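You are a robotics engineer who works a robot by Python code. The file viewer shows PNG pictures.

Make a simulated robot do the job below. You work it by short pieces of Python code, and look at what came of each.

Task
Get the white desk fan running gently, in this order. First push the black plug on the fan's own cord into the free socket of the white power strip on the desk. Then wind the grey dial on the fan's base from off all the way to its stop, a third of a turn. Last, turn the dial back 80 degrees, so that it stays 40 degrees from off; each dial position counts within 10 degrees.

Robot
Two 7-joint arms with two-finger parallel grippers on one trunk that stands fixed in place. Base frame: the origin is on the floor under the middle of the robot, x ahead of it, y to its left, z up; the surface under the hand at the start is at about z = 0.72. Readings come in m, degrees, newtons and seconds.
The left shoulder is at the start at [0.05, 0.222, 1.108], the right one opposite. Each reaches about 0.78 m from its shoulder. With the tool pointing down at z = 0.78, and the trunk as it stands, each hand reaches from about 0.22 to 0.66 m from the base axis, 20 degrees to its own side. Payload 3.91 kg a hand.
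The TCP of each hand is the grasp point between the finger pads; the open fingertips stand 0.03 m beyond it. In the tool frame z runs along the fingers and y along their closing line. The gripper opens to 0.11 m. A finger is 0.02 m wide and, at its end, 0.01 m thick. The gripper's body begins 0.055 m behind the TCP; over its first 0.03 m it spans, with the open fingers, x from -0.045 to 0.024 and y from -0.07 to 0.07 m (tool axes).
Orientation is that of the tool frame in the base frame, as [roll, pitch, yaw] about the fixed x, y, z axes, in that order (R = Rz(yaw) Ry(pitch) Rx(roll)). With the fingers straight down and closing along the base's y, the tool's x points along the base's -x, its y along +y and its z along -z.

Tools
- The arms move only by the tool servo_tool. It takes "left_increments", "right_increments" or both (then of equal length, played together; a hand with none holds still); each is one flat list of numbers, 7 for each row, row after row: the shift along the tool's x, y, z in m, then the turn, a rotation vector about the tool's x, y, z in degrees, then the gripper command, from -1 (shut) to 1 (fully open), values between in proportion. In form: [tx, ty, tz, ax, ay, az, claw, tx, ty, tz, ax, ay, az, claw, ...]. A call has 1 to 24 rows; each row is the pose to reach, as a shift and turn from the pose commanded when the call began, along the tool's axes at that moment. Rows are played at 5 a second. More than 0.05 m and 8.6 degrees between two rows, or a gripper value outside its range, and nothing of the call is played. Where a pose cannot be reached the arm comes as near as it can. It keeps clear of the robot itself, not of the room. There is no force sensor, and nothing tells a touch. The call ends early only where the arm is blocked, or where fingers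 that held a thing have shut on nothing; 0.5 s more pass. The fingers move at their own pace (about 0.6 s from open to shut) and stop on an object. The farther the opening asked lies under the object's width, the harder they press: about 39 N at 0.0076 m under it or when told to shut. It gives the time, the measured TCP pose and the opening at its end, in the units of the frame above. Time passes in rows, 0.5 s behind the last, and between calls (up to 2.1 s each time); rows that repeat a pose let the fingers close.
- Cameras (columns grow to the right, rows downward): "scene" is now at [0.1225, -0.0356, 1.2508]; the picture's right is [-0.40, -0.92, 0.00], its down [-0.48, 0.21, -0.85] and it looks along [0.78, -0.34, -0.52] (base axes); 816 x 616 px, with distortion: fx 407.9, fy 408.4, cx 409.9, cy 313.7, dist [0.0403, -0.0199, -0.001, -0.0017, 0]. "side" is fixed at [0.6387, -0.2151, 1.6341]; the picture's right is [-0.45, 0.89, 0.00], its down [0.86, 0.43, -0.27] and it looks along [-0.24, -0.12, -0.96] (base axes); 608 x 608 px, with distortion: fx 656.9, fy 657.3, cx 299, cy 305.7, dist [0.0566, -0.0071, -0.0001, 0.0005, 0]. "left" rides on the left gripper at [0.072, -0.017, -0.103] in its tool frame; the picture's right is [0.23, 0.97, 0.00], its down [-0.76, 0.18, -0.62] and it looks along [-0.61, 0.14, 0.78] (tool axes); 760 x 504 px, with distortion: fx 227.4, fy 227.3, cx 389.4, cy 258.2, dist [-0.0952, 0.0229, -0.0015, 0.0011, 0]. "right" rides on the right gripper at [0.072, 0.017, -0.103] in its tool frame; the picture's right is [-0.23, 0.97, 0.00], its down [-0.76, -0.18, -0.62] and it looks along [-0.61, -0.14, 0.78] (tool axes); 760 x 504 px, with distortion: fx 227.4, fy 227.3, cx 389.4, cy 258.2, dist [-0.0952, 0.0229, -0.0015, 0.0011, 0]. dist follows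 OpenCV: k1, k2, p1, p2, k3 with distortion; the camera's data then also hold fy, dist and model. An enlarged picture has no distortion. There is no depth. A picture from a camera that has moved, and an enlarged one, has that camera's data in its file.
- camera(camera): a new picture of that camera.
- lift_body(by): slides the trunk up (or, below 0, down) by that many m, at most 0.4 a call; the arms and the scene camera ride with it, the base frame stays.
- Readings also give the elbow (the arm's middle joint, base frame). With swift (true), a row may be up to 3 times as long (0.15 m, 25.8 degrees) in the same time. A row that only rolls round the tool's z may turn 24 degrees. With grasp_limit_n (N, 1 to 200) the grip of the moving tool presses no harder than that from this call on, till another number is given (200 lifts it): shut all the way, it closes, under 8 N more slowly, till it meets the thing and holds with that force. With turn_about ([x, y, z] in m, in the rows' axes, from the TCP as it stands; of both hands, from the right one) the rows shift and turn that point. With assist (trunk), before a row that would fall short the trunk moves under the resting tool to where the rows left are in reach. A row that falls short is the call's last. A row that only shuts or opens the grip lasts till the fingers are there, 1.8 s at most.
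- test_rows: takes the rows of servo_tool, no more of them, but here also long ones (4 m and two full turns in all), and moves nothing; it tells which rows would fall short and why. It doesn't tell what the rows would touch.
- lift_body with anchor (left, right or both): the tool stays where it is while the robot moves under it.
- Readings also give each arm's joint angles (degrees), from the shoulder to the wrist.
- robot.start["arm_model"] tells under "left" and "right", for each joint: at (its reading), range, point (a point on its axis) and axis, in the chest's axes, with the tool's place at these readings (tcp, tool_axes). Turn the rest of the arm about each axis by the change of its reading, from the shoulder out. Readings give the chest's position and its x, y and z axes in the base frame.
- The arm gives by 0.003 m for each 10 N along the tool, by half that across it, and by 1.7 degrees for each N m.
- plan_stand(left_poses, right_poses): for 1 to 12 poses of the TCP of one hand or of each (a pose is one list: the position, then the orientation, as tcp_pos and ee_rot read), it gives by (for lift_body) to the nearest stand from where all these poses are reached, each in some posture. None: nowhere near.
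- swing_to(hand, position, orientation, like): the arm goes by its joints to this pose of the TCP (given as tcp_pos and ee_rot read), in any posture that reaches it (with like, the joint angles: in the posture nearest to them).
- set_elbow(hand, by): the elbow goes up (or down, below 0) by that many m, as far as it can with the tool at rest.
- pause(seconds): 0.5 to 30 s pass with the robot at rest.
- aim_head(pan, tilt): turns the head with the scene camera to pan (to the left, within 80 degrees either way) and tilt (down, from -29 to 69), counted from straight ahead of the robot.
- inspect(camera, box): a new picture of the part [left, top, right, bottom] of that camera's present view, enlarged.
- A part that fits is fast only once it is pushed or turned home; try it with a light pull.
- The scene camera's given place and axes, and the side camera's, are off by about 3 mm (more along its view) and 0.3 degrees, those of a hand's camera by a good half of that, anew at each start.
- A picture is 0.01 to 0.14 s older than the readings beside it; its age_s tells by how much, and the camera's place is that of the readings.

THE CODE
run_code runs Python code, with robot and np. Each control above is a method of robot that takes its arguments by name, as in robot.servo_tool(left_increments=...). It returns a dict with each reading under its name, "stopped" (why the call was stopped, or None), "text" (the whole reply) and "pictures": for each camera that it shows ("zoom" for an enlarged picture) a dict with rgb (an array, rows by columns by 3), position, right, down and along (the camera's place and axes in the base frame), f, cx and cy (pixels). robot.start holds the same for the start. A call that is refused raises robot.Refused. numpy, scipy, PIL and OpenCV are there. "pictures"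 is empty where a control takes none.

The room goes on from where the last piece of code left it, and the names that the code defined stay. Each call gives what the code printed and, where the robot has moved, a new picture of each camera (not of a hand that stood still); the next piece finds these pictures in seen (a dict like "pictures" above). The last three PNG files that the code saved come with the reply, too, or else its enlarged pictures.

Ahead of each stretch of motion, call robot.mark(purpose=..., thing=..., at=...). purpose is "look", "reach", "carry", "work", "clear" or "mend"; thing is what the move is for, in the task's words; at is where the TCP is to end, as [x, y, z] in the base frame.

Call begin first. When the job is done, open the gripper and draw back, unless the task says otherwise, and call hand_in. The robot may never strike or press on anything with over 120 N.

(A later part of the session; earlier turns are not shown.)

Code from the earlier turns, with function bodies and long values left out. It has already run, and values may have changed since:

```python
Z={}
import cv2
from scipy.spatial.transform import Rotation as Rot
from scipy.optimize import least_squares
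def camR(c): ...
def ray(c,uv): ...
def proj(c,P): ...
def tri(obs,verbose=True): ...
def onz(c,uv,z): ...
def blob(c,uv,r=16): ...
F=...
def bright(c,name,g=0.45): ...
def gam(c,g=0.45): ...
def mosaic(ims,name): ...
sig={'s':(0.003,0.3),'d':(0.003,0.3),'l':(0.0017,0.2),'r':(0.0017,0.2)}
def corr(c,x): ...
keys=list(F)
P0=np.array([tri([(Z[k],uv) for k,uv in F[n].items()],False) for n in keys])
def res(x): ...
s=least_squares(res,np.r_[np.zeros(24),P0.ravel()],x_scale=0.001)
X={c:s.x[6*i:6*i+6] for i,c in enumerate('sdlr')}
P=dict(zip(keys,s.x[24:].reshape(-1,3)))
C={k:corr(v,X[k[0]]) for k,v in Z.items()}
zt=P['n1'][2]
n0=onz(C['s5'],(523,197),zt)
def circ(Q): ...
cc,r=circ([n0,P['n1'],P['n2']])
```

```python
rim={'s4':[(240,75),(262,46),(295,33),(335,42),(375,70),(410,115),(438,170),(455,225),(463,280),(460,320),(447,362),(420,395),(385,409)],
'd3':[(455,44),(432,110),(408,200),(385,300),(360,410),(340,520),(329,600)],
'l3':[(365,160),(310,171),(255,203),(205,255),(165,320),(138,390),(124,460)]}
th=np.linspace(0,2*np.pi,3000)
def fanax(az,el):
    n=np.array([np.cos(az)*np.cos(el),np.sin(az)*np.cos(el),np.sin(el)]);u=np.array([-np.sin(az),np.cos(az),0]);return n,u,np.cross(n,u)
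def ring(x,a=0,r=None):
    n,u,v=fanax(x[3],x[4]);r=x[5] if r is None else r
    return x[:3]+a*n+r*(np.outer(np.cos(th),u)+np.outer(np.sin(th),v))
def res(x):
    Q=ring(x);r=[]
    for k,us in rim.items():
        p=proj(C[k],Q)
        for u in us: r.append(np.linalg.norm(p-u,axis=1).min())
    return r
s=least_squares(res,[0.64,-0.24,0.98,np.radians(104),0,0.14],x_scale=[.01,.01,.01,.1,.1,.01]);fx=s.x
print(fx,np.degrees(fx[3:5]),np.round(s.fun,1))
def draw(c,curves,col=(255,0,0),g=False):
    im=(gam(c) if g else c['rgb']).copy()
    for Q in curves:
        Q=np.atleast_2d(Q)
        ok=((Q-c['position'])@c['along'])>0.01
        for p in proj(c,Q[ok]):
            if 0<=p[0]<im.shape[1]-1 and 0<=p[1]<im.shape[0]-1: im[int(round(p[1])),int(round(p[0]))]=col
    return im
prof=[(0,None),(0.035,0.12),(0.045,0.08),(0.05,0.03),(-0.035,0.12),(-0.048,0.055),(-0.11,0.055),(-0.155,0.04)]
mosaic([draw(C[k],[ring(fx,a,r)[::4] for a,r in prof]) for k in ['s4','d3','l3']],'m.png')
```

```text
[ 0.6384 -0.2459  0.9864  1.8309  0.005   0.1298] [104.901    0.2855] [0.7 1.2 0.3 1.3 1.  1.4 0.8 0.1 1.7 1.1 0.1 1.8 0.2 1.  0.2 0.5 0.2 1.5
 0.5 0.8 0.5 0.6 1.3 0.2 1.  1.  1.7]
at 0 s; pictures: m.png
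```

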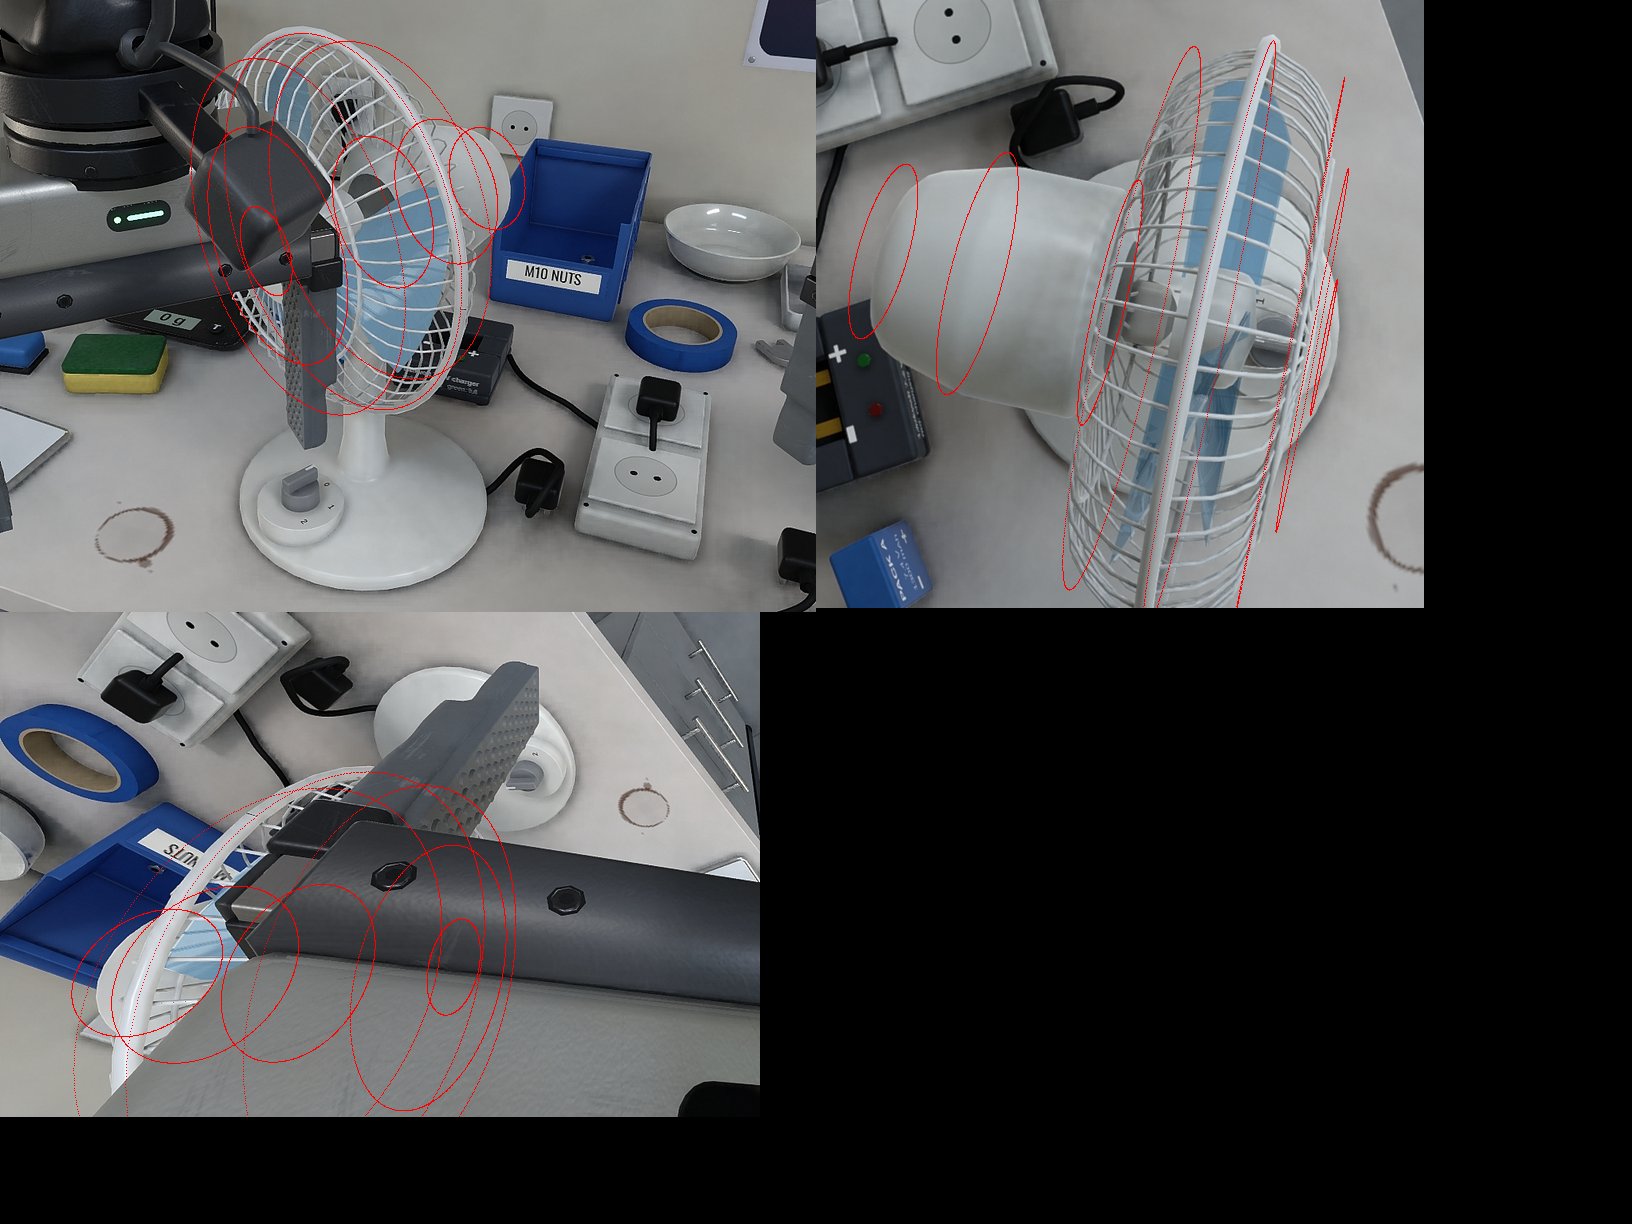

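```python
Z['s8']=robot.inspect(camera='scene',box=[100,0,560,420])['pictures']['zoom']
Z['s9']=robot.inspect(camera='scene',box=[500,50,816,390])['pictures']['zoom']
Z['d8']=robot.inspect(camera='side',box=[180,0,360,180])['pictures']['zoom']
Z['d9']=robot.inspect(camera='side',box=[448,210,608,370])['pictures']['zoom']
C={k:corr(v,X[k[0]]) for k,v in Z.items()}
def pose(r,h): return np.array(r[h+'_tcp_pos']),Rot.from_euler('xyz',r[h+'_ee_rot'],degrees=True).as_matrix()
mosaic([Z[k]['rgb'] for k in ['s8','s9','d9','d8']],'m.png')
print([Z[k]['rgb'].shape for k in ['s8','s9','d9','d8']])
```

```text
[(612, 816, 3), (612, 816, 3), (608, 608, 3), (608, 608, 3)]
at 0 s; pictures: m.png
```

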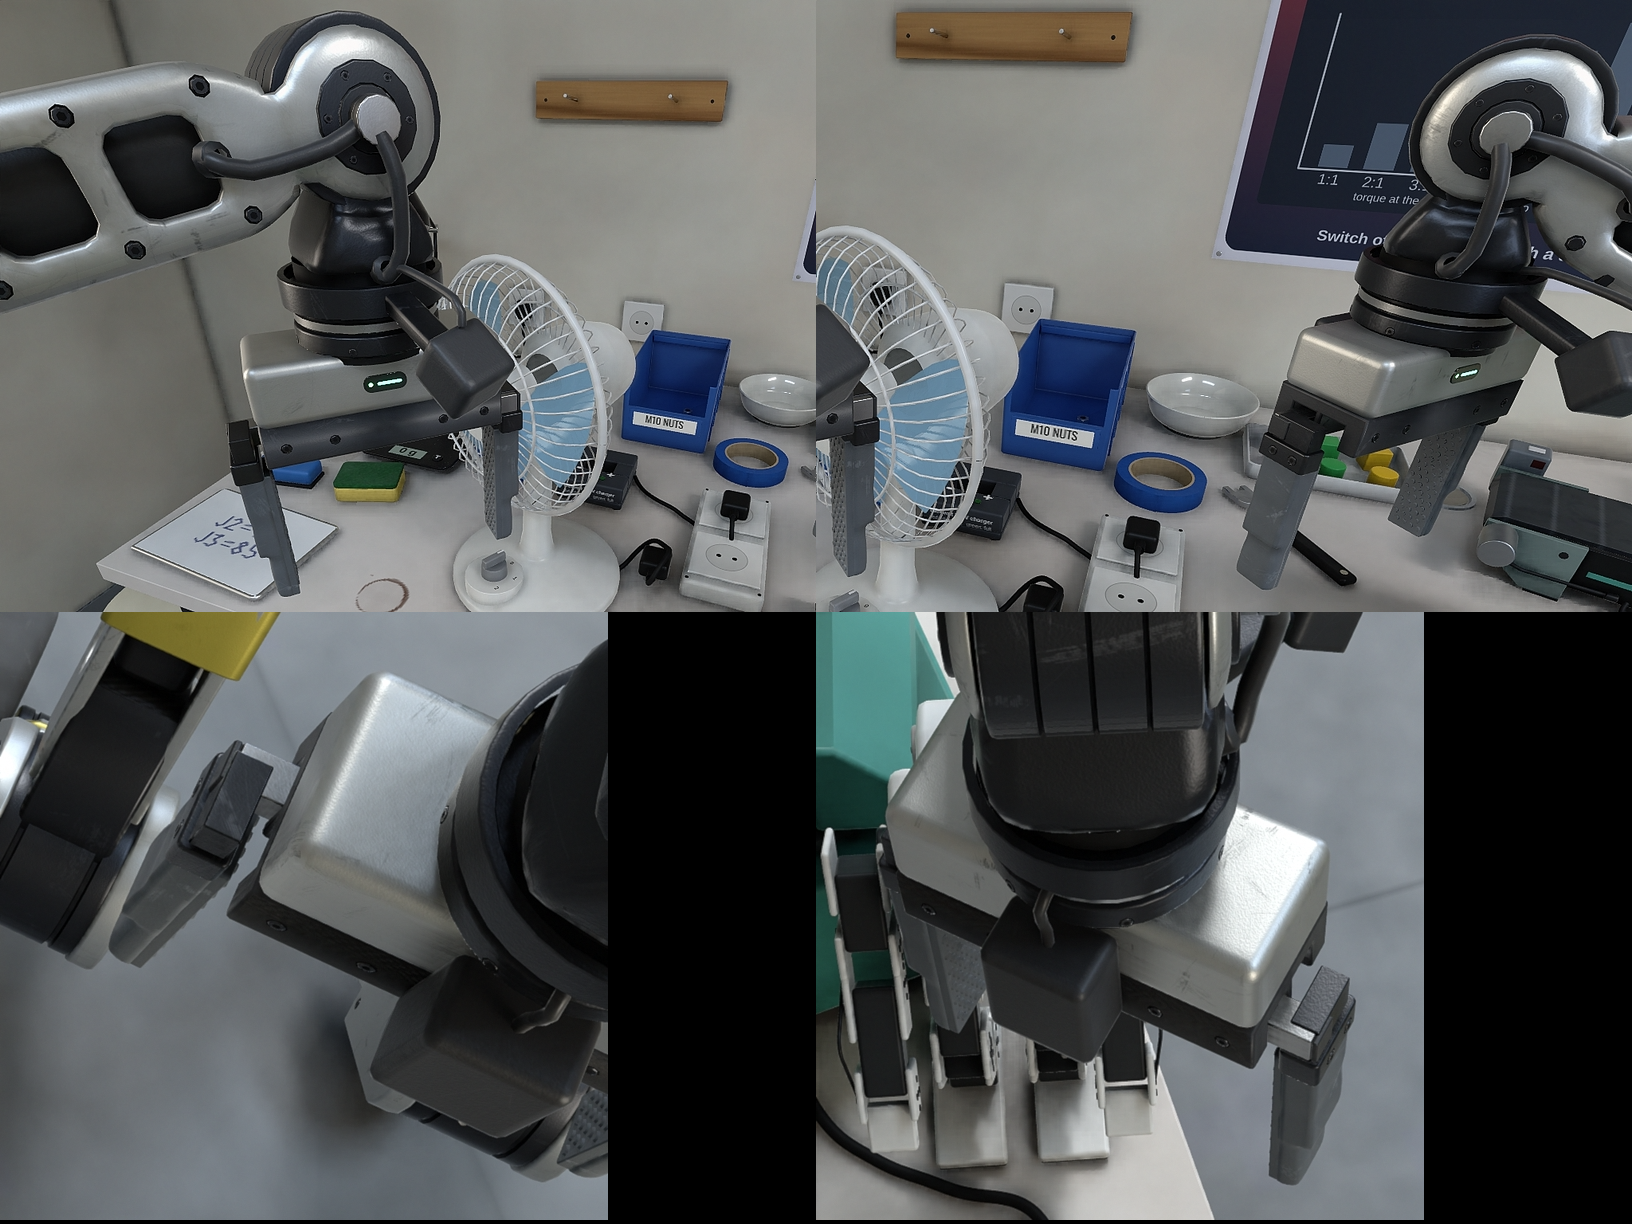

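```python
def boxe(c,h,R=np.eye(3),step=0.001):
    out=[];h=np.array(h,float)
    for a in range(3):
        b,d=[i for i in range(3) if i!=a]
        t=np.linspace(-h[a],h[a],max(2,int(2*h[a]/step)))
        for s1 in(-1,1):
            for s2 in(-1,1):
                q=np.zeros((len(t),3));q[:,a]=t;q[:,b]=s1*h[b];q[:,d]=s2*h[d];out.append(q)
    return np.vstack(out)@R.T+c
def cyl(z,r,n=200):
    t=np.linspace(0,2*np.pi,n);return np.c_[r*np.cos(t),r*np.sin(t),np.full(n,z)]
def handmodel(h,gap=0.11,step=0.001):
    sg=1 if h=='right' else -1
    Rc=np.array([[-0.23*sg,0.97,0],[-0.76,-0.18*sg,-0.62],[-0.61,-0.14*sg,0.78]]).T
    pc=np.array([0.072,0.017*sg,-0.103])
    n=int(0.2/step)
    D={'rail':boxe([0,0,-0.0635],[0.024,0.057,0.0085],step=step),'body':boxe([0,0,-0.085],[0.023,0.057,0.013],step=step),
    'flange':np.vstack([cyl(-0.098,0.031,n),cyl(-0.117,0.036,n),cyl(-0.129,0.036,n)]),
    'cam':boxe(pc-0.016*Rc[:,2],[0.0125,0.0125,0.0125],Rc,step=step),
    'block':boxe([-0.040,0,-0.102],[0.0125,0.0145,0.013],Rot.from_euler('y',25,degrees=True).as_matrix(),step=step),
    'fing':np.vstack([boxe([0,s*(gap/2+0.005),0.015],[0.01,0.005,0.015],step=step) for s in(-1,1)]+[boxe([0,s*(gap/2+0.007),-0.033],[0.0125,0.007,0.033],step=step) for s in(-1,1)])}
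    return D
ims=[]
for k,h in [('s8','left'),('s9','right'),('d9','left'),('d8','right')]:
    p,R=pose(robot.start,h)
    ims.append(draw(C[k],[q@R.T+p for q in handmodel(h,step=0.0005).values()]))
mosaic(ims,'m.png')
```

```text
at 0 s; pictures: m.png
```

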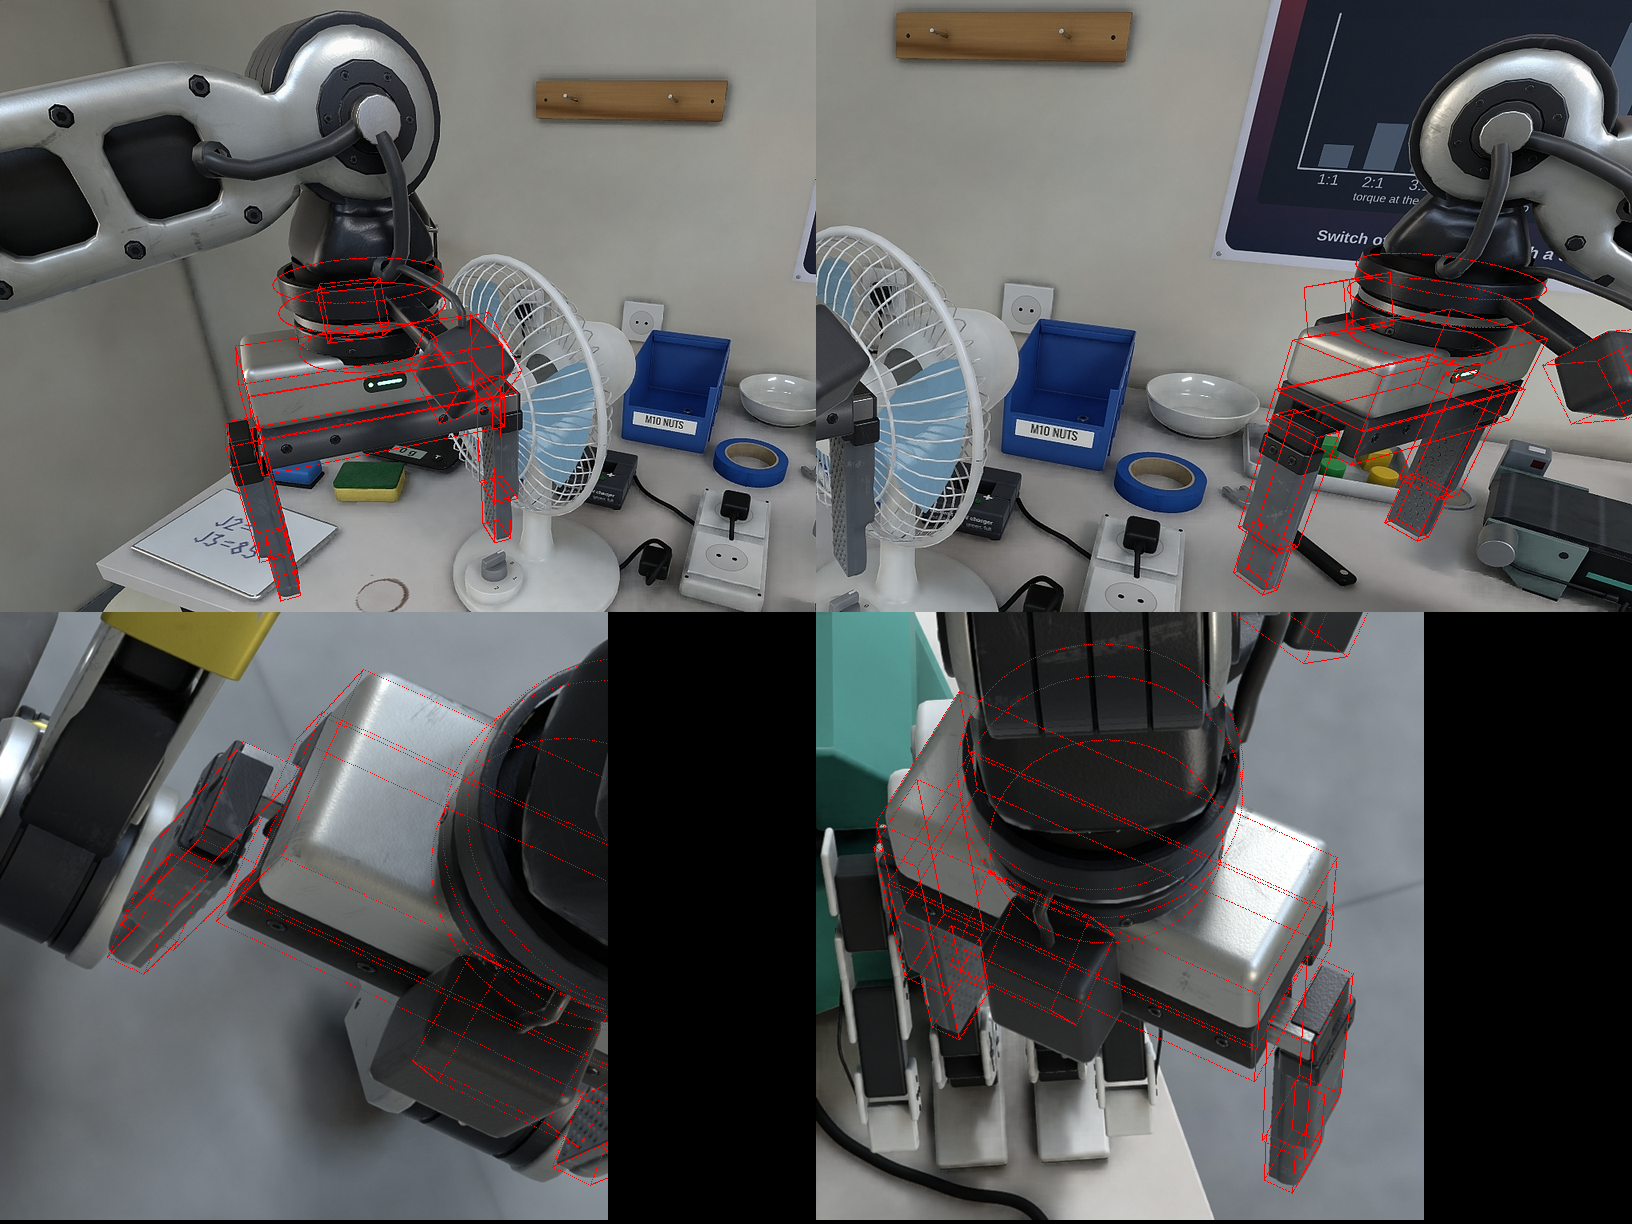

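```python
def intool(c,p,R):
    c=dict(c);c['position']=R.T@(c['position']-p)
    for a in('right','down','along'): c[a]=R.T@c[a]
    return c
cR=intool(C['d8'],*pose(robot.start,'right'));cL=intool(C['d9'],*pose(robot.start,'left'));cS=intool(C['s9'],*pose(robot.start,'right'))
for a,b in [((168,348),(415,436)),((262,391),(572,488)),((182,403),(372,453)),((274,448),(530,525)),((196,288),(458,346)),((299,328),(600,413))]:
    tri([(cR,a),(cL,b)])
tri([(cR,(264,391)),(cS,(504,320))])
# plug outline fit: rounded box
sil={'s3':[(325,203),(345,196),(400,204),(450,216),(312,228),(290,298),(277,345),(273,400),(278,420),(295,434),(320,440),(430,470),(475,476),(497,464),(510,425),(526,360),(540,290)],
'd2':[(110,232),(125,223),(170,208),(102,255),(106,280),(145,405),(165,428),(195,436),(260,417),(350,387),(377,372),(384,350),(373,305),(340,203),(322,177),(300,167),(280,172)],
'l2':[(345,123),(320,129),(285,149),(420,177),(500,236),(526,262),(524,290),(470,341),(400,398),(365,409),(335,399),(280,358),(230,320)],
'r2':[(312,148),(295,155),(260,190),(220,235),(209,260),(210,305),(222,325),(280,357),(345,161),(441,255),(443,272),(400,328)]}
sil['l2'].remove((420,177))
sph=np.array([[np.cos(a)*np.cos(b),np.sin(a)*np.cos(b),np.sin(b)] for a in np.linspace(0,np.pi/2,6) for b in np.linspace(0,np.pi/2,6)])
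sg8=np.array([[a,b,c] for a in(-1,1) for b in(-1,1) for c in(-1,1)])
def rbox(h,r): return np.vstack([(sph*r+np.array(h)-r)*s for s in sg8])
def plugR(x): return Rot.from_euler('xyz',x[3:6]).as_matrix()
def sdist(c,Q,us):
    hull=cv2.convexHull(proj(c,Q).astype(np.float32))[:,0].astype(float)
    p=proj(c,Q);idx=cv2.convexHull(p.astype(np.float32),returnPoints=False)[:,0];H=p[idx]
    e=np.roll(H,-1,0)-H;L=np.linalg.norm(e,axis=1);k=L>1e-6;n=np.c_[e[:,1],-e[:,0]][k]/L[k,None];H=H[k]
    if ((H.mean(0)-H)*n).sum()>0:n=-n
    return [np.max(((np.array(u)-H)*n).sum(1)) for u in us]
def res(x):
    Q=rbox(x[6:9],x[9])@plugR(x).T+x[:3];r=[]
    for k,us in sil.items(): r+=sdist(C[k],Q,us)
    return r
s=least_squares(res,[0.5777,-0.4096,0.75,0,0,np.radians(135),0.018,0.018,0.012,0.005],x_scale=[.001]*3+[.05]*3+[.001]*4,loss='soft_l1');px=s.x
print(px[:3],np.degrees(px[3:6]),px[6:],np.round(s.fun,1))
mosaic([draw(C[k],[boxe([0,0,0],px[6:9],step=0.0002)@plugR(px).T+px[:3]],g=True) for k in sil],'m.png')
print('cord kink');tri([(C['s3'],(520,232)),(C['l2'],(162,238)),(C['r2'],(312,303)),(C['d2'],(265,155))])
```

```text
[-0.043  -0.0153 -0.0881] res mm [np.float64(1.41), np.float64(1.41)]
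[-0.0432  0.0147 -0.0933] res mm [np.float64(0.81), np.float64(0.81)]
[-0.04   -0.0152 -0.0585] res mm [np.float64(0.25), np.float64(0.25)]
[-0.0445  0.0174 -0.0684] res mm [np.float64(0.79), np.float64(0.79)]
[-0.0244 -0.0157 -0.0923] res mm [np.float64(0.07), np.float64(0.07)]
[-0.0243  0.0148 -0.0937] res mm [np.float64(0.88), np.float64(0.88)]
[-0.0434  0.0146 -0.0945] res mm [np.float64(1.27), np.float64(1.27)]
[ 0.5774 -0.4096  0.7526] [ -0.7982  -1.1829 136.2036] [0.0196 0.018  0.0121 0.0064] [ 0.3 -0.8  1.5  1.5 -1.8 -1.8 -1.1 -3.7 -0.8 -0.2 -1.3  0.6  1.   2.5
  1.2  1.3  0.8  0.2 -1.6 -2.6 -0.9  0.5 -0.3  1.3 -0.3  1.5  2.8  3.8
  1.6  0.5 -0.4  0.8 -0.8 -4.5  0.8  0.8 -0.7 -0.3  0.4 -0.3 -0.4  1.3
  0.6 -1.1 -0.5  0.1 -1.7 -3.3  0.1  1.7 -1.  -0.8 -1.1  2.4 -1.7 -2.3
  0.5  3.9]
cord kink
[ 0.5573 -0.411   0.7874] res mm [np.float64(0.7), np.float64(0.46), np.float64(0.3), np.float64(0.72)]
at 0 s; pictures: m.png
```

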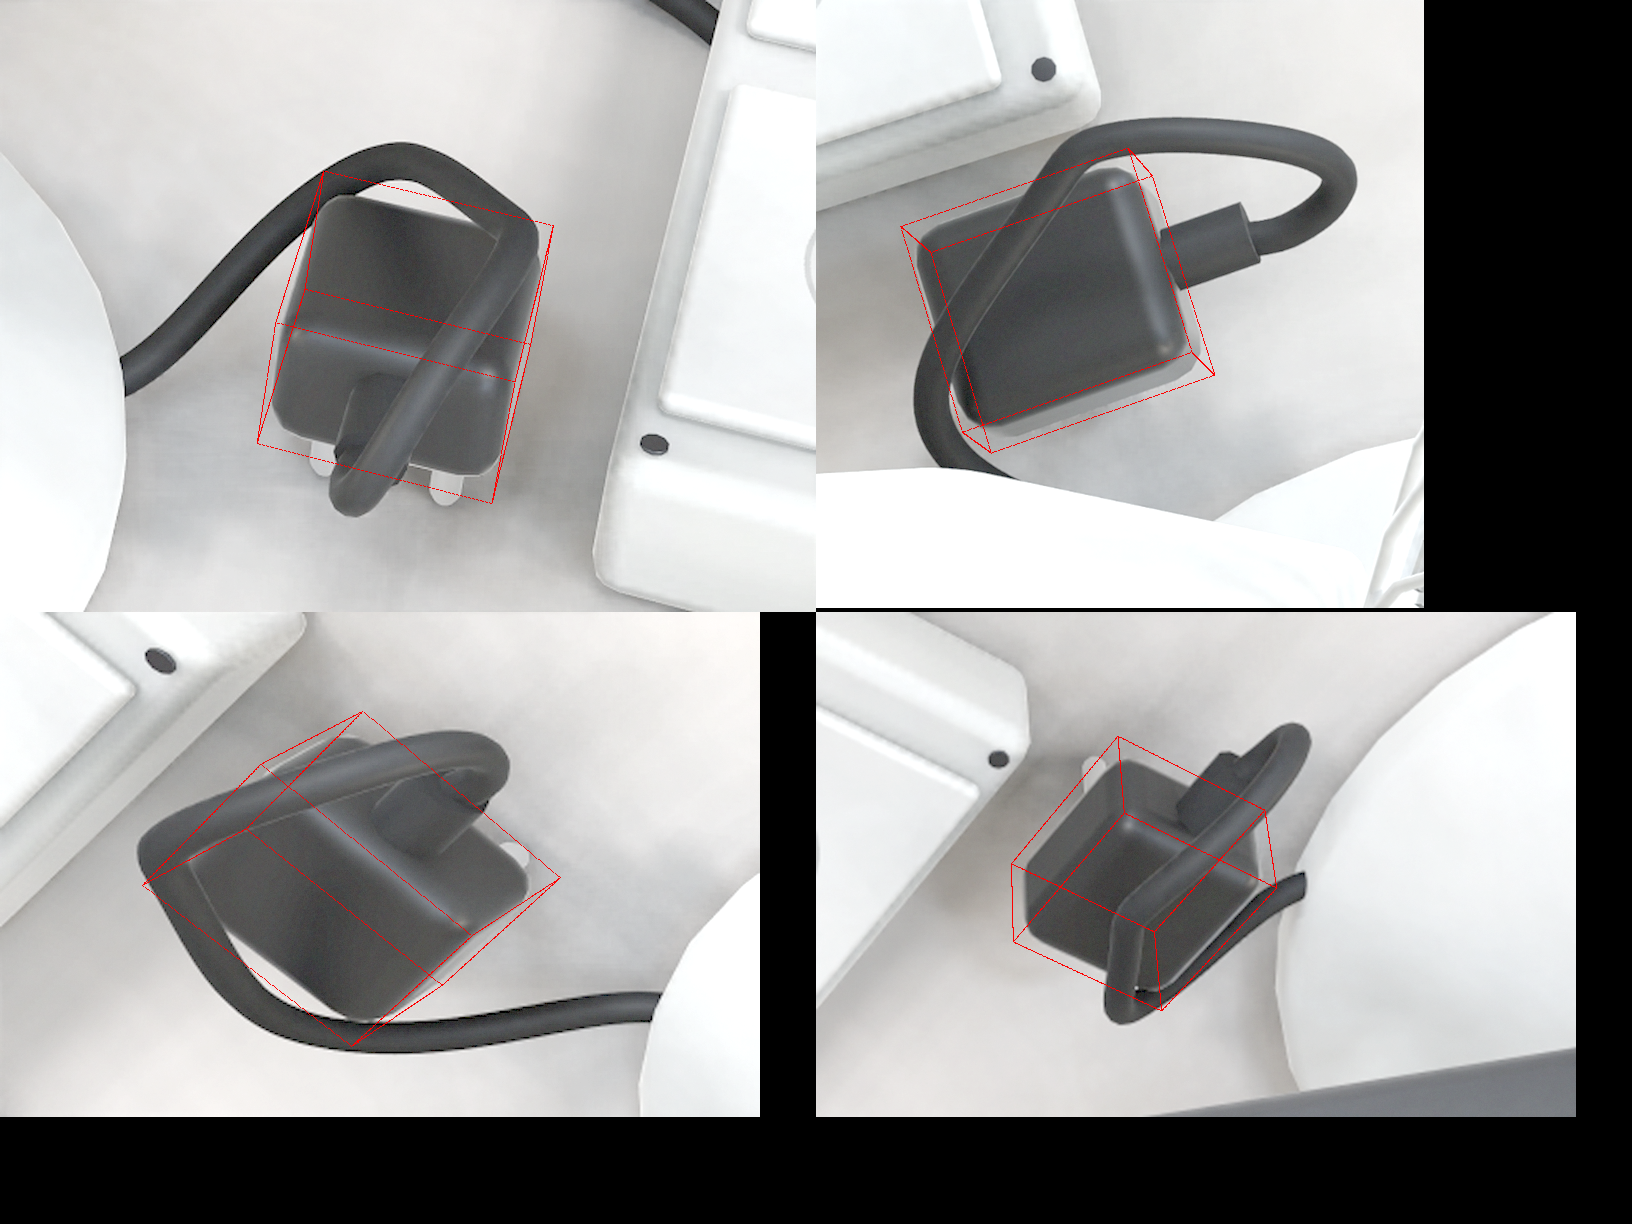

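```python
DESK=0.722;DIAL=np.array([0.632,-0.2195]);PLUG=np.array([0.5774,-0.4096,0.7526]);SOCK=(P['hA']+P['hB'])/2
fn,fu,fv=fanax(fx[3],0);FC=fx[:3]
def sdcyl(Q,c,ax,r,a0,a1):
    d=Q-c;a=d@ax;rr=np.linalg.norm(d-np.outer(a,ax),axis=1)
    dx=np.c_[rr-r,np.abs(a-(a0+a1)/2)-(a1-a0)/2]
    return np.minimum(dx.max(1),0)+np.linalg.norm(np.maximum(dx,0),axis=1)
ez=np.array([0,0,1.]);ea=np.array([-1,1,0])/2**.5;eb=np.array([1,1,0])/2**.5
SC=(P['sA']+P['sB']+P['sC']+P['sD'])/4
def sdbox(Q,c,R,h):
    d=np.abs((Q-c)@R)-h;return np.minimum(d.max(1),0)+np.linalg.norm(np.maximum(d,0),axis=1)
OB={'cage':lambda Q:sdcyl(Q,FC,fn,0.135,-0.042,0.042),'motor':lambda Q:sdcyl(Q,FC,fn,0.056,-0.148,-0.04),
'neck':lambda Q:sdcyl(Q,np.array([0.657,-0.303,0]),ez,0.032,0.72,0.95),'base':lambda Q:sdcyl(Q,np.array([0.652,-0.282,0]),ez,0.105,0.70,0.742),
'boss':lambda Q:sdcyl(Q,np.r_[DIAL,0],ez,0.035,0.70,0.759),'desk':lambda Q:Q[:,2]-DESK,
'strip':lambda Q:sdbox(Q,np.r_[SC[:2],0.736],np.c_[ea,eb,ez],np.array([0.104,0.0465,0.014]))}
def hm(gap):
    D=handmodel('right',gap,0.003)
    D['block']=np.vstack([boxe([-0.034,0,-0.079],[0.011,w,0.016],step=0.003) for w in(0.017,0.008,0.001)])
    D['wrist']=np.vstack([sph*0.054*s for s in sg8])+[0,0,-0.19]
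    return D
def toolR(phi,t):
    # phi: azimuth from grasp point to wrist; t: tilt from vertical; camera on the phi side / below
    return Rot.from_euler('z',phi-180,degrees=True).as_matrix()@Rot.from_euler('y',-t,degrees=True).as_matrix()@np.diag([-1,1,-1.])
def clear(p,R,gap,top=4,D=None):
    D=D or hm(gap);o=[]
    for k,q in D.items():
        Q=q@R.T+p
        for n,f in OB.items(): o.append((round(1000*float(f(Q).min()),1),k+'-'+n))
    return sorted(o)[:top]
SH=np.array([0.05,-0.2222,1.1074])
for t in (0,5,10,15,20):
    R=toolR(135,t);p=PLUG+[0,0,0.003]-R[:,2]*0.02;w=p-0.19*R[:,2]
    print('plug',t,clear(p,R,0.044,6),w,np.linalg.norm((w-SH)[:2]))
for t in (60,63,66,69,72):
    worst={}
    D=hm(0.031)
    for phi in range(105,236,5):
        R=toolR(phi,t);p=np.r_[DIAL,0.7745]-R[:,2]*0.021
        for d,n in clear(p,R,0.031,50,D):
            if d<worst.get(n,(99,))[0]: worst[n]=(d,phi)
    print(t,sorted([(v,k) for k,v in worst.items()])[:9])
print('desk edge',onz(corr(robot.start['pictures']['side'],X['d']),(283,140),DESK),onz(corr(robot.start['pictures']['side'],X['d']),(452,607),DESK))
S0={k:corr(v,X[{'scene':'s','side':'d','left':'l','right':'r'}[k]]) for k,v in robot.start['pictures'].items()}
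tri([(S0['scene'],(773,460)),(S0['right'],(256,107))]);tri([(S0['side'],(131,40)),(S0['right'],(122,141))])
```

```text
plug 0 [(-5.0, 'wrist-motor'), (2.1, 'fing-strip'), (10.0, 'fing-base'), (12.6, 'cam-cage'), (23.6, 'fing-desk'), (42.7, 'body-neck')] [ 0.5774 -0.4096  0.9656] 0.5597048507919151
plug 5 [(2.1, 'fing-strip'), (3.6, 'wrist-motor'), (9.9, 'fing-base'), (13.7, 'cam-cage'), (22.8, 'fing-desk'), (31.1, 'wrist-cage')] [ 0.5645 -0.3967  0.9648] 0.5432335338445191
plug 10 [(2.1, 'fing-strip'), (10.0, 'fing-base'), (12.4, 'wrist-motor'), (15.9, 'wrist-cage'), (21.6, 'cam-cage'), (22.0, 'fing-desk')] [ 0.5516 -0.3838  0.9624] 0.5270070534208452
plug 15 [(-0.1, 'wrist-cage'), (2.1, 'fing-strip'), (10.2, 'fing-base'), (21.4, 'fing-desk'), (21.6, 'wrist-motor'), (28.3, 'body-cage')] [ 0.539  -0.3712  0.9584] 0.5111558652067671
plug 20 [(-11.9, 'wrist-cage'), (2.1, 'fing-strip'), (10.4, 'fing-base'), (20.8, 'fing-desk'), (25.2, 'body-cage'), (28.0, 'flange-cage')] [ 0.5266 -0.3588  0.9529] 0.4958049745273862
60 [((-20.6, 235), 'rail-neck'), ((-13.2, 235), 'body-neck'), ((-8.9, 235), 'block-cage'), ((0.1, 235), 'flange-cage'), ((2.3, 105), 'fing-boss'), ((6.8, 225), 'wrist-cage'), ((6.9, 235), 'fing-neck'), ((10.2, 235), 'body-cage'), ((12.6, 235), 'rail-cage')]
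63 [((-20.3, 235), 'rail-neck'), ((-10.4, 235), 'body-neck'), ((-4.6, 235), 'block-cage'), ((2.5, 105), 'fing-boss'), ((6.8, 235), 'flange-cage'), ((6.9, 235), 'fing-neck'), ((15.8, 230), 'wrist-cage'), ((16.4, 235), 'body-cage'), ((17.1, 235), 'rail-cage')]
66 [((-19.3, 235), 'rail-neck'), ((-7.6, 235), 'body-neck'), ((0.6, 235), 'block-cage'), ((2.7, 105), 'fing-boss'), ((6.9, 235), 'fing-neck'), ((14.1, 235), 'flange-cage'), ((15.2, 235), 'cam-base'), ((15.9, 105), 'cam-desk'), ((19.6, 235), 'block-neck')]
69 [((-17.9, 235), 'rail-neck'), ((-5.0, 235), 'body-neck'), ((2.9, 105), 'fing-boss'), ((6.4, 235), 'block-cage'), ((6.9, 235), 'fing-neck'), ((7.1, 105), 'cam-desk'), ((13.6, 235), 'cam-base'), ((19.9, 105), 'fing-base'), ((20.0, 235), 'block-neck')]
72 [((-16.3, 235), 'rail-neck'), ((-2.4, 235), 'body-neck'), ((-1.5, 105), 'cam-desk'), ((3.2, 105), 'fing-boss'), ((6.9, 235), 'fing-neck'), ((11.7, 235), 'cam-base'), ((12.0, 235), 'block-cage'), ((20.2, 105), 'fing-base'), ((20.7, 235), 'block-neck')]
desk edge [ 0.1891 -0.4694  0.722 ] [0.6787 0.0234 0.722 ]
[ 0.2423 -0.5123  0.8859] res mm [np.float64(0.69), np.float64(0.69)]
[ 0.2315 -0.6679  0.8865] res mm [np.float64(1.02), np.float64(1.02)]
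at 0 s; pictures: none, as the robot has not moved
```

```python
Z['s10']=robot.inspect(camera='scene',box=[640,410,816,610])['pictures']['zoom']
Z['r4']=robot.inspect(camera='right',box=[90,0,360,180])['pictures']['zoom']
Z['d10']=robot.inspect(camera='side',box=[110,0,300,190])['pictures']['zoom']
C={k:corr(v,X[k[0]]) for k,v in Z.items()}
print('neck',onz(C['s2'],(407,160),0.745),onz(C['s2'],(407,160),0.75))
```

```text
neck [ 0.6656 -0.2907  0.745 ] [ 0.6602 -0.2882  0.75  ]
at 0 s; pictures: 029_zoom.png, 030_zoom.png, 031_zoom.png
```

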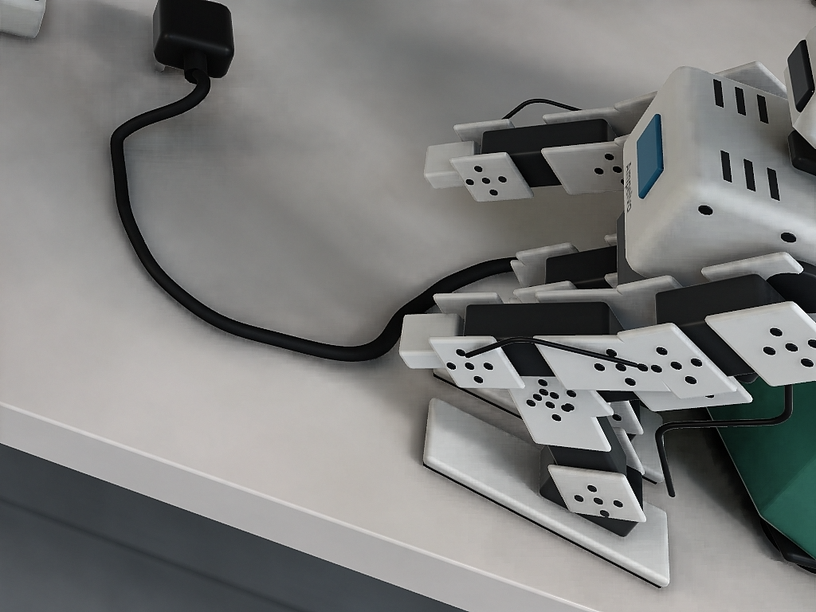

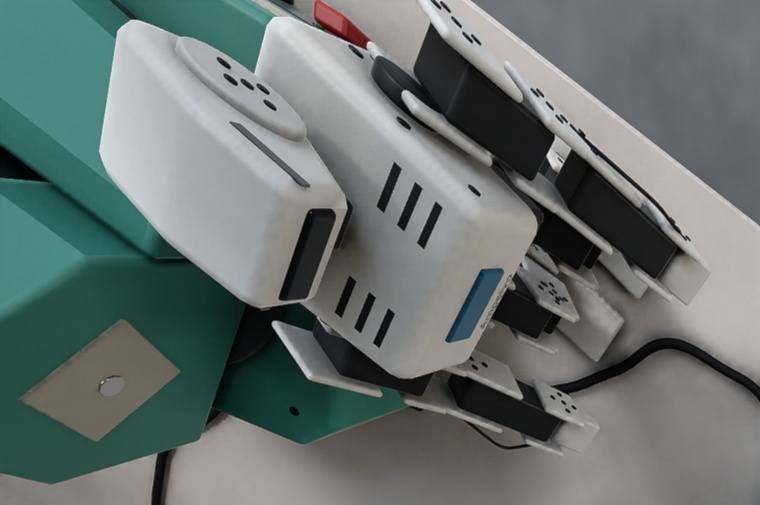

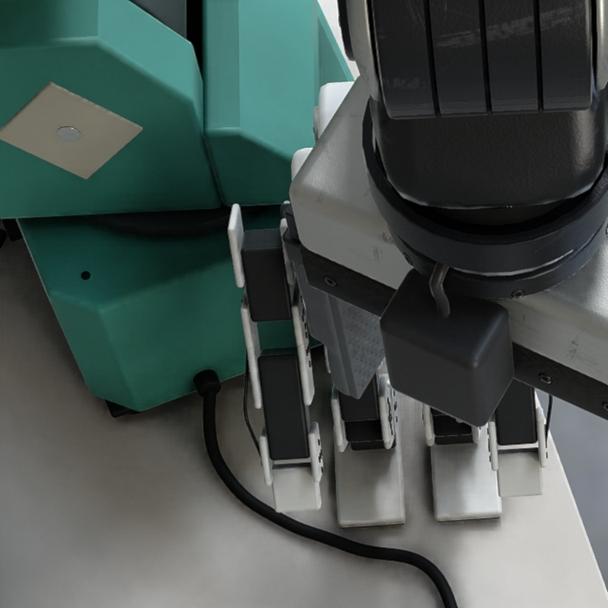

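```python
print('near hand');tri([(C['s10'],(415,338)),(C['r4'],(692,280)),(C['d10'],(521,485))])
print('far hand');tri([(C['s10'],(438,165)),(C['r4'],(585,435)),(C['d10'],(297,500))])
print('visor');tri([(C['s10'],(800,75)),(C['r4'],(307,254))])
print('shoulder');tri([(C['s10'],(791,347)),(C['r4'],(440,-3))])
print('elbow');tri([(C['s10'],(676,365)),(C['r4'],(548,110))])
def rows(p0,R0,poses):
    out=[]
    for p,R,g in poses:
        out+=list(R0.T@(p-p0))+list(np.degrees(Rot.from_matrix(R0.T@R).as_rotvec()))+[float(np.clip(g,-1,1))]
    return [float(v) for v in out]
G=lambda gap:gap/0.055-1
p0,R0=pose(robot.start,'right')
Rg=toolR(135,10);pg=PLUG+[0,0,0.003]-Rg[:,2]*0.02
r=robot.test_rows(right_increments=rows(p0,R0,[(pg+[0,0,0.06],Rg,0),(pg,Rg,0),(pg+[-0.0277,-0.086,0.045],Rg,0),(pg+[-0.0277,-0.086,0.012],Rg,0)]))
print(r['text']);print(r.keys())
def dialpose(phi,t=67,back=0): 
    R=toolR(phi,t);return np.r_[DIAL,0.7745]-R[:,2]*(0.021+back),R
def aslist(p,R): return [float(v) for v in np.r_[p,Rot.from_matrix(R).as_euler('xyz',degrees=True)]]
for ph in (105,110,115,120,125):
    print(ph,robot.plan_stand(right_poses=[aslist(*dialpose(ph)),aslist(*dialpose(ph+80))])['text'])
for a,b in ((110,175),(115,170),(120,165),(125,160)):
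    print('left',a,b,robot.plan_stand(left_poses=[aslist(*dialpose(a)),aslist(*dialpose(b))])['text'])
```

```text
near hand
[ 0.252  -0.451   0.7999] res mm [np.float64(0.24), np.float64(0.15), np.float64(0.22)]
far hand
[ 0.3026 -0.5345  0.7993] res mm [np.float64(0.35), np.float64(0.74), np.float64(0.57)]
visor
[ 0.2253 -0.5239  0.9367] res mm [np.float64(0.09), np.float64(0.09)]
shoulder
[ 0.1793 -0.4792  0.8833] res mm [np.float64(2.31), np.float64(2.31)]
elbow
[ 0.1972 -0.4722  0.8522] res mm [np.float64(0.21), np.float64(0.21)]
every row is in reach
dict_keys(['stopped', 'text', 'every row is in reach', 'pictures'])
105 by: None
110 by: -0.2
115 by: -0.2
120 by: -0.2
125 by: -0.2
left 110 175 by: None
left 115 170 by: None
left 120 165 by: None
left 125 160 by: -0.2
at 0 s; pictures: scene, side
```

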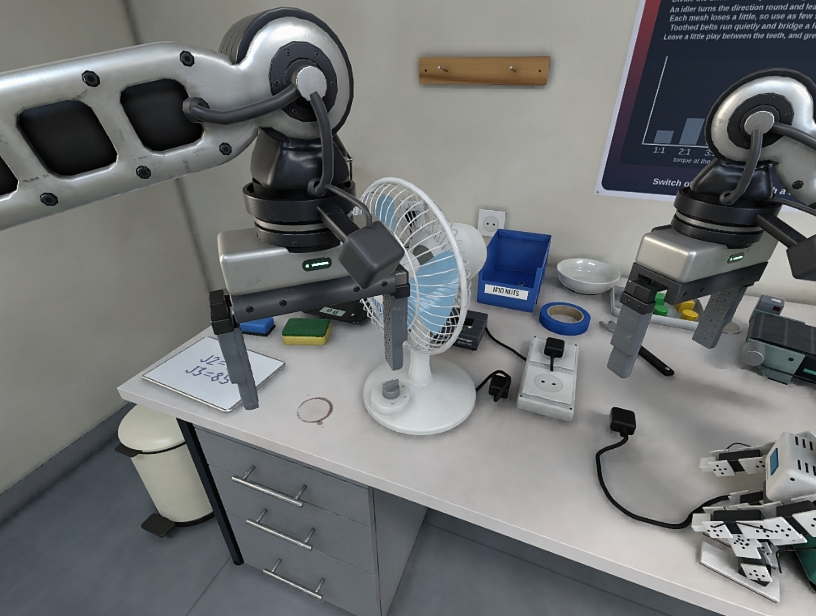

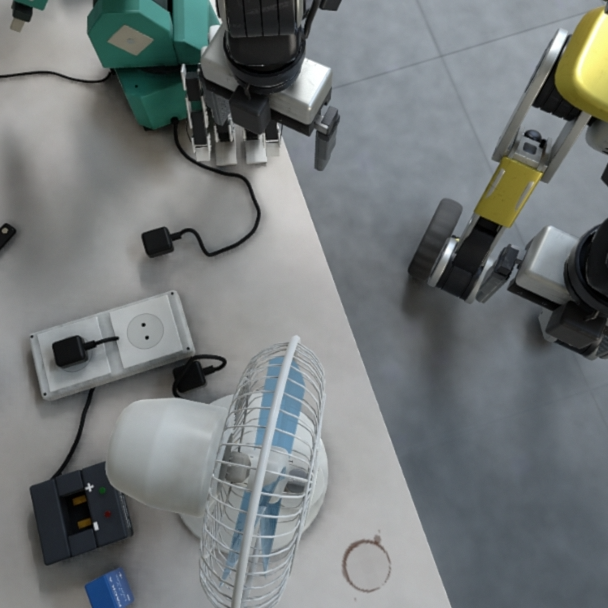

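```python
AM=robot.start['arm_model']
def fk(h,q,chest):
    m=AM[h];T=np.eye(3);t=np.zeros(3);pts=[];axs=[]
    for i in range(7):
        a=np.array(m['axis'][i]);a/=np.linalg.norm(a);c=np.array(m['point'][i])
        pts.append(T@c+t+chest);axs.append(T@a)
        Ri=Rot.from_rotvec(a*np.radians(q[i]-m['at'][i])).as_matrix()
        t=T@(c-Ri@c)+t;T=T@Ri
    return T@np.array(m['tcp'])+t+chest,T@np.array(m['tool_axes']).T,np.array(pts),np.array(axs)
def ik(h,q,chest,p,R,it=30):
    q=np.array(q,float);rg=np.array(AM[h]['range'])
    for _ in range(it):
        pp,RR,pts,axs=fk(h,q,chest)
        e=np.r_[p-pp,0.3*Rot.from_matrix(R@RR.T).as_rotvec()]
        if np.linalg.norm(e)<1e-5:break
        J=np.vstack([np.cross(axs,pp-pts).T,0.3*axs.T])
        q=np.clip(q+np.degrees(J.T@np.linalg.solve(J@J.T+1e-5*np.eye(6),e)),rg[:,0],rg[:,1])
    return q,np.linalg.norm(e)
ta=np.array([0.856,0.517,0]);tb=np.array([-0.517,0.856,0]);TR=np.c_[ta,tb,ez]
OB['toyhead']=lambda Q:sdbox(Q,np.array([0.205,-0.536,0.86]),TR,np.array([0.045,0.035,0.11]))
OB['toyarms']=lambda Q:np.minimum(sdbox(Q,np.array([0.205,-0.536,0.81]),TR,np.array([0.045,0.065,0.09])),sdbox(Q,np.array([0.24,-0.515,0.78]),TR,np.array([0.055,0.065,0.06])))
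def armclear(h,q,chest):
    _,_,pts,axs=fk(h,q,chest);s=np.linspace(0,1,15)[:,None];o=[]
    for nm,Q,r in [('upper',pts[1]+s*(pts[3]-pts[1]),0.06),('fore',pts[3]+s*(pts[5]-pts[3]),0.058-0.013*s[:,0])]:
        for n,f in OB.items(): o.append((round(1000*float((f(Q)-r).min())),nm+'-'+n))
    return sorted(o)[:2],pts[3]
def bez(cp,u):
    cp=[np.array(c,float) for c in cp]
    while len(cp)>1: cp=[a*(1-u)+b*u for a,b in zip(cp[:-1],cp[1:])]
    return cp[0]
ease=lambda u:(1-np.cos(np.pi*np.clip(u,0,1)))/2
def slerp(Ra,Rb,u): return Ra@Rot.from_rotvec(Rot.from_matrix(Ra.T@Rb).as_rotvec()*u).as_matrix()
Rg=toolR(135,10);pg=PLUG+[0,0,0.003]-Rg[:,2]*0.02
pre=pg+[0,0,0.055]
N=16;path=[]
for i in range(1,N+1):
    u=ease(i/N)
    path.append((bez([p0,[0.46,-0.42,1.02],[0.555,-0.425,0.90],pre],u),slerp(R0,Rg,ease(i/(N-2))),G(0.11+(0.054-0.11)*ease(i/(N-4)))))
q=robot.start['right_joint angles'];ch=np.array(robot.start['chest position'])
for p,R,g in path:
    q,e=ik('right',q,ch,p,R);print(p,np.round(q),round(e,4),clear(p,R,(g+1)*0.055,2),armclear('right',q,ch))
print(robot.test_rows(right_increments=rows(p0,R0,path))['text'])
```

```text
[ 0.3334 -0.4047  1.0233] [  47.   82.  -22.  114.  -84.  115. -150.] 0.0011 [(93.4, 'fing-toyhead'), (129.9, 'fing-toyarms')] ([(70, 'upper-toyhead'), (72, 'fore-toyhead')], array([ 0.0978, -0.5161,  1.0887]))
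[ 0.3444 -0.406   1.0225] [  53.   81.  -28.  112.  -86.  115. -149.] 0.0024 [(101.2, 'fing-toyhead'), (135.3, 'fing-toyarms')] ([(64, 'upper-toyhead'), (66, 'fore-toyhead')], array([ 0.1072, -0.5143,  1.0864]))
[ 0.3619 -0.408   1.0202] [  58.   78.  -34.  109.  -89.  115. -147.] 0.0022 [(113.7, 'fing-toyhead'), (142.2, 'fing-cage')] ([(58, 'upper-toyhead'), (60, 'fore-toyhead')], array([ 0.1212, -0.5109,  1.0832]))
[ 0.3845 -0.4105  1.0149] [  62.   74.  -37.  105.  -93.  115. -146.] 0.0008 [(118.1, 'fing-cage'), (123.6, 'rail-cage')] ([(51, 'upper-toyhead'), (53, 'fore-toyhead')], array([ 0.1389, -0.5054,  1.0777]))
[ 0.4109 -0.413   1.0057] [  63.   70.  -39.  100.  -98.  115. -144.] 0.0 [(91.6, 'fing-cage'), (96.7, 'rail-cage')] ([(42, 'upper-toyhead'), (44, 'fore-toyhead')], array([ 0.1587, -0.4974,  1.0691]))
[ 0.4391 -0.4154  0.9918] [  64.   66.  -41.   94. -103.  113. -142.] 0.0 [(68.6, 'fing-cage'), (70.6, 'rail-cage')] ([(33, 'upper-toyhead'), (35, 'fore-toyhead')], array([ 0.1778, -0.4878,  1.0609]))
[ 0.4673 -0.4173  0.9735] [  64.   61.  -42.   89. -108.  110. -140.] 0.0 [(53.8, 'rail-cage'), (56.8, 'body-cage')] ([(25, 'upper-toyhead'), (27, 'fore-toyhead')], array([ 0.1955, -0.477 ,  1.0529]))
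[ 0.4937 -0.4183  0.9517] [  64.   57.  -44.   83. -113.  107. -138.] 0.0 [(40.5, 'rail-cage'), (42.0, 'body-cage')] ([(18, 'upper-toyhead'), (20, 'fore-toyhead')], array([ 0.2114, -0.4652,  1.0447]))
[ 0.517  -0.4184  0.928 ] [  64.   54.  -46.   77. -117.  103. -135.] 0.0 [(30.5, 'body-cage'), (30.8, 'rail-cage')] ([(13, 'upper-toyhead'), (15, 'fore-toyhead')], array([ 0.2254, -0.453 ,  1.0365]))
[ 0.5362 -0.4175  0.9043] [  63.   50.  -47.   72. -120.   99. -133.] 0.0 [(32.8, 'body-cage'), (33.6, 'rail-motor')] ([(13, 'upper-toyhead'), (15, 'fore-toyhead')], array([ 0.2372, -0.4409,  1.0288]))
[ 0.551  -0.4158  0.8824] [  63.   47.  -48.   67. -123.   96. -131.] 0.0 [(20.7, 'body-motor'), (21.6, 'cam-cage')] ([(17, 'upper-toyhead'), (19, 'fore-toyhead')], array([ 0.2466, -0.4297,  1.0218]))
[ 0.5615 -0.4136  0.8636] [  62.   45.  -49.   63. -125.   93. -129.] 0.0 [(8.3, 'cam-cage'), (13.3, 'body-motor')] ([(23, 'upper-toyhead'), (25, 'fore-toyhead')], array([ 0.2537, -0.4202,  1.0159]))
[ 0.5683 -0.4112  0.8489] [  62.   43.  -49.   60. -126.   91. -128.] 0.0 [(0.3, 'cam-cage'), (12.9, 'body-motor')] ([(25, 'fore-cage'), (28, 'upper-toyhead')], array([ 0.2586, -0.4128,  1.0114]))
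[ 0.5723 -0.4091  0.8385] [  62.   41.  -50.   58. -127.   89. -127.] 0.0 [(-2.3, 'cam-cage'), (15.6, 'body-motor')] ([(22, 'fore-cage'), (27, 'fore-motor')], array([ 0.2617, -0.4077,  1.0082]))
[ 0.5743 -0.4077  0.8323] [  62.   41.  -50.   57. -127.   88. -128.] 0.0 [(-3.2, 'cam-cage'), (15.2, 'wrist-motor')] ([(20, 'fore-cage'), (24, 'fore-motor')], array([ 0.2634, -0.4048,  1.0064]))
[ 0.5749 -0.4071  0.8303] [  61.   41.  -50.   57. -127.   88. -128.] 0.0 [(-3.5, 'cam-cage'), (13.9, 'wrist-motor')] ([(20, 'fore-cage'), (22, 'fore-motor')], array([ 0.2639, -0.4038,  1.0058]))
every row is in reach
at 0 s; pictures: scene, side
```

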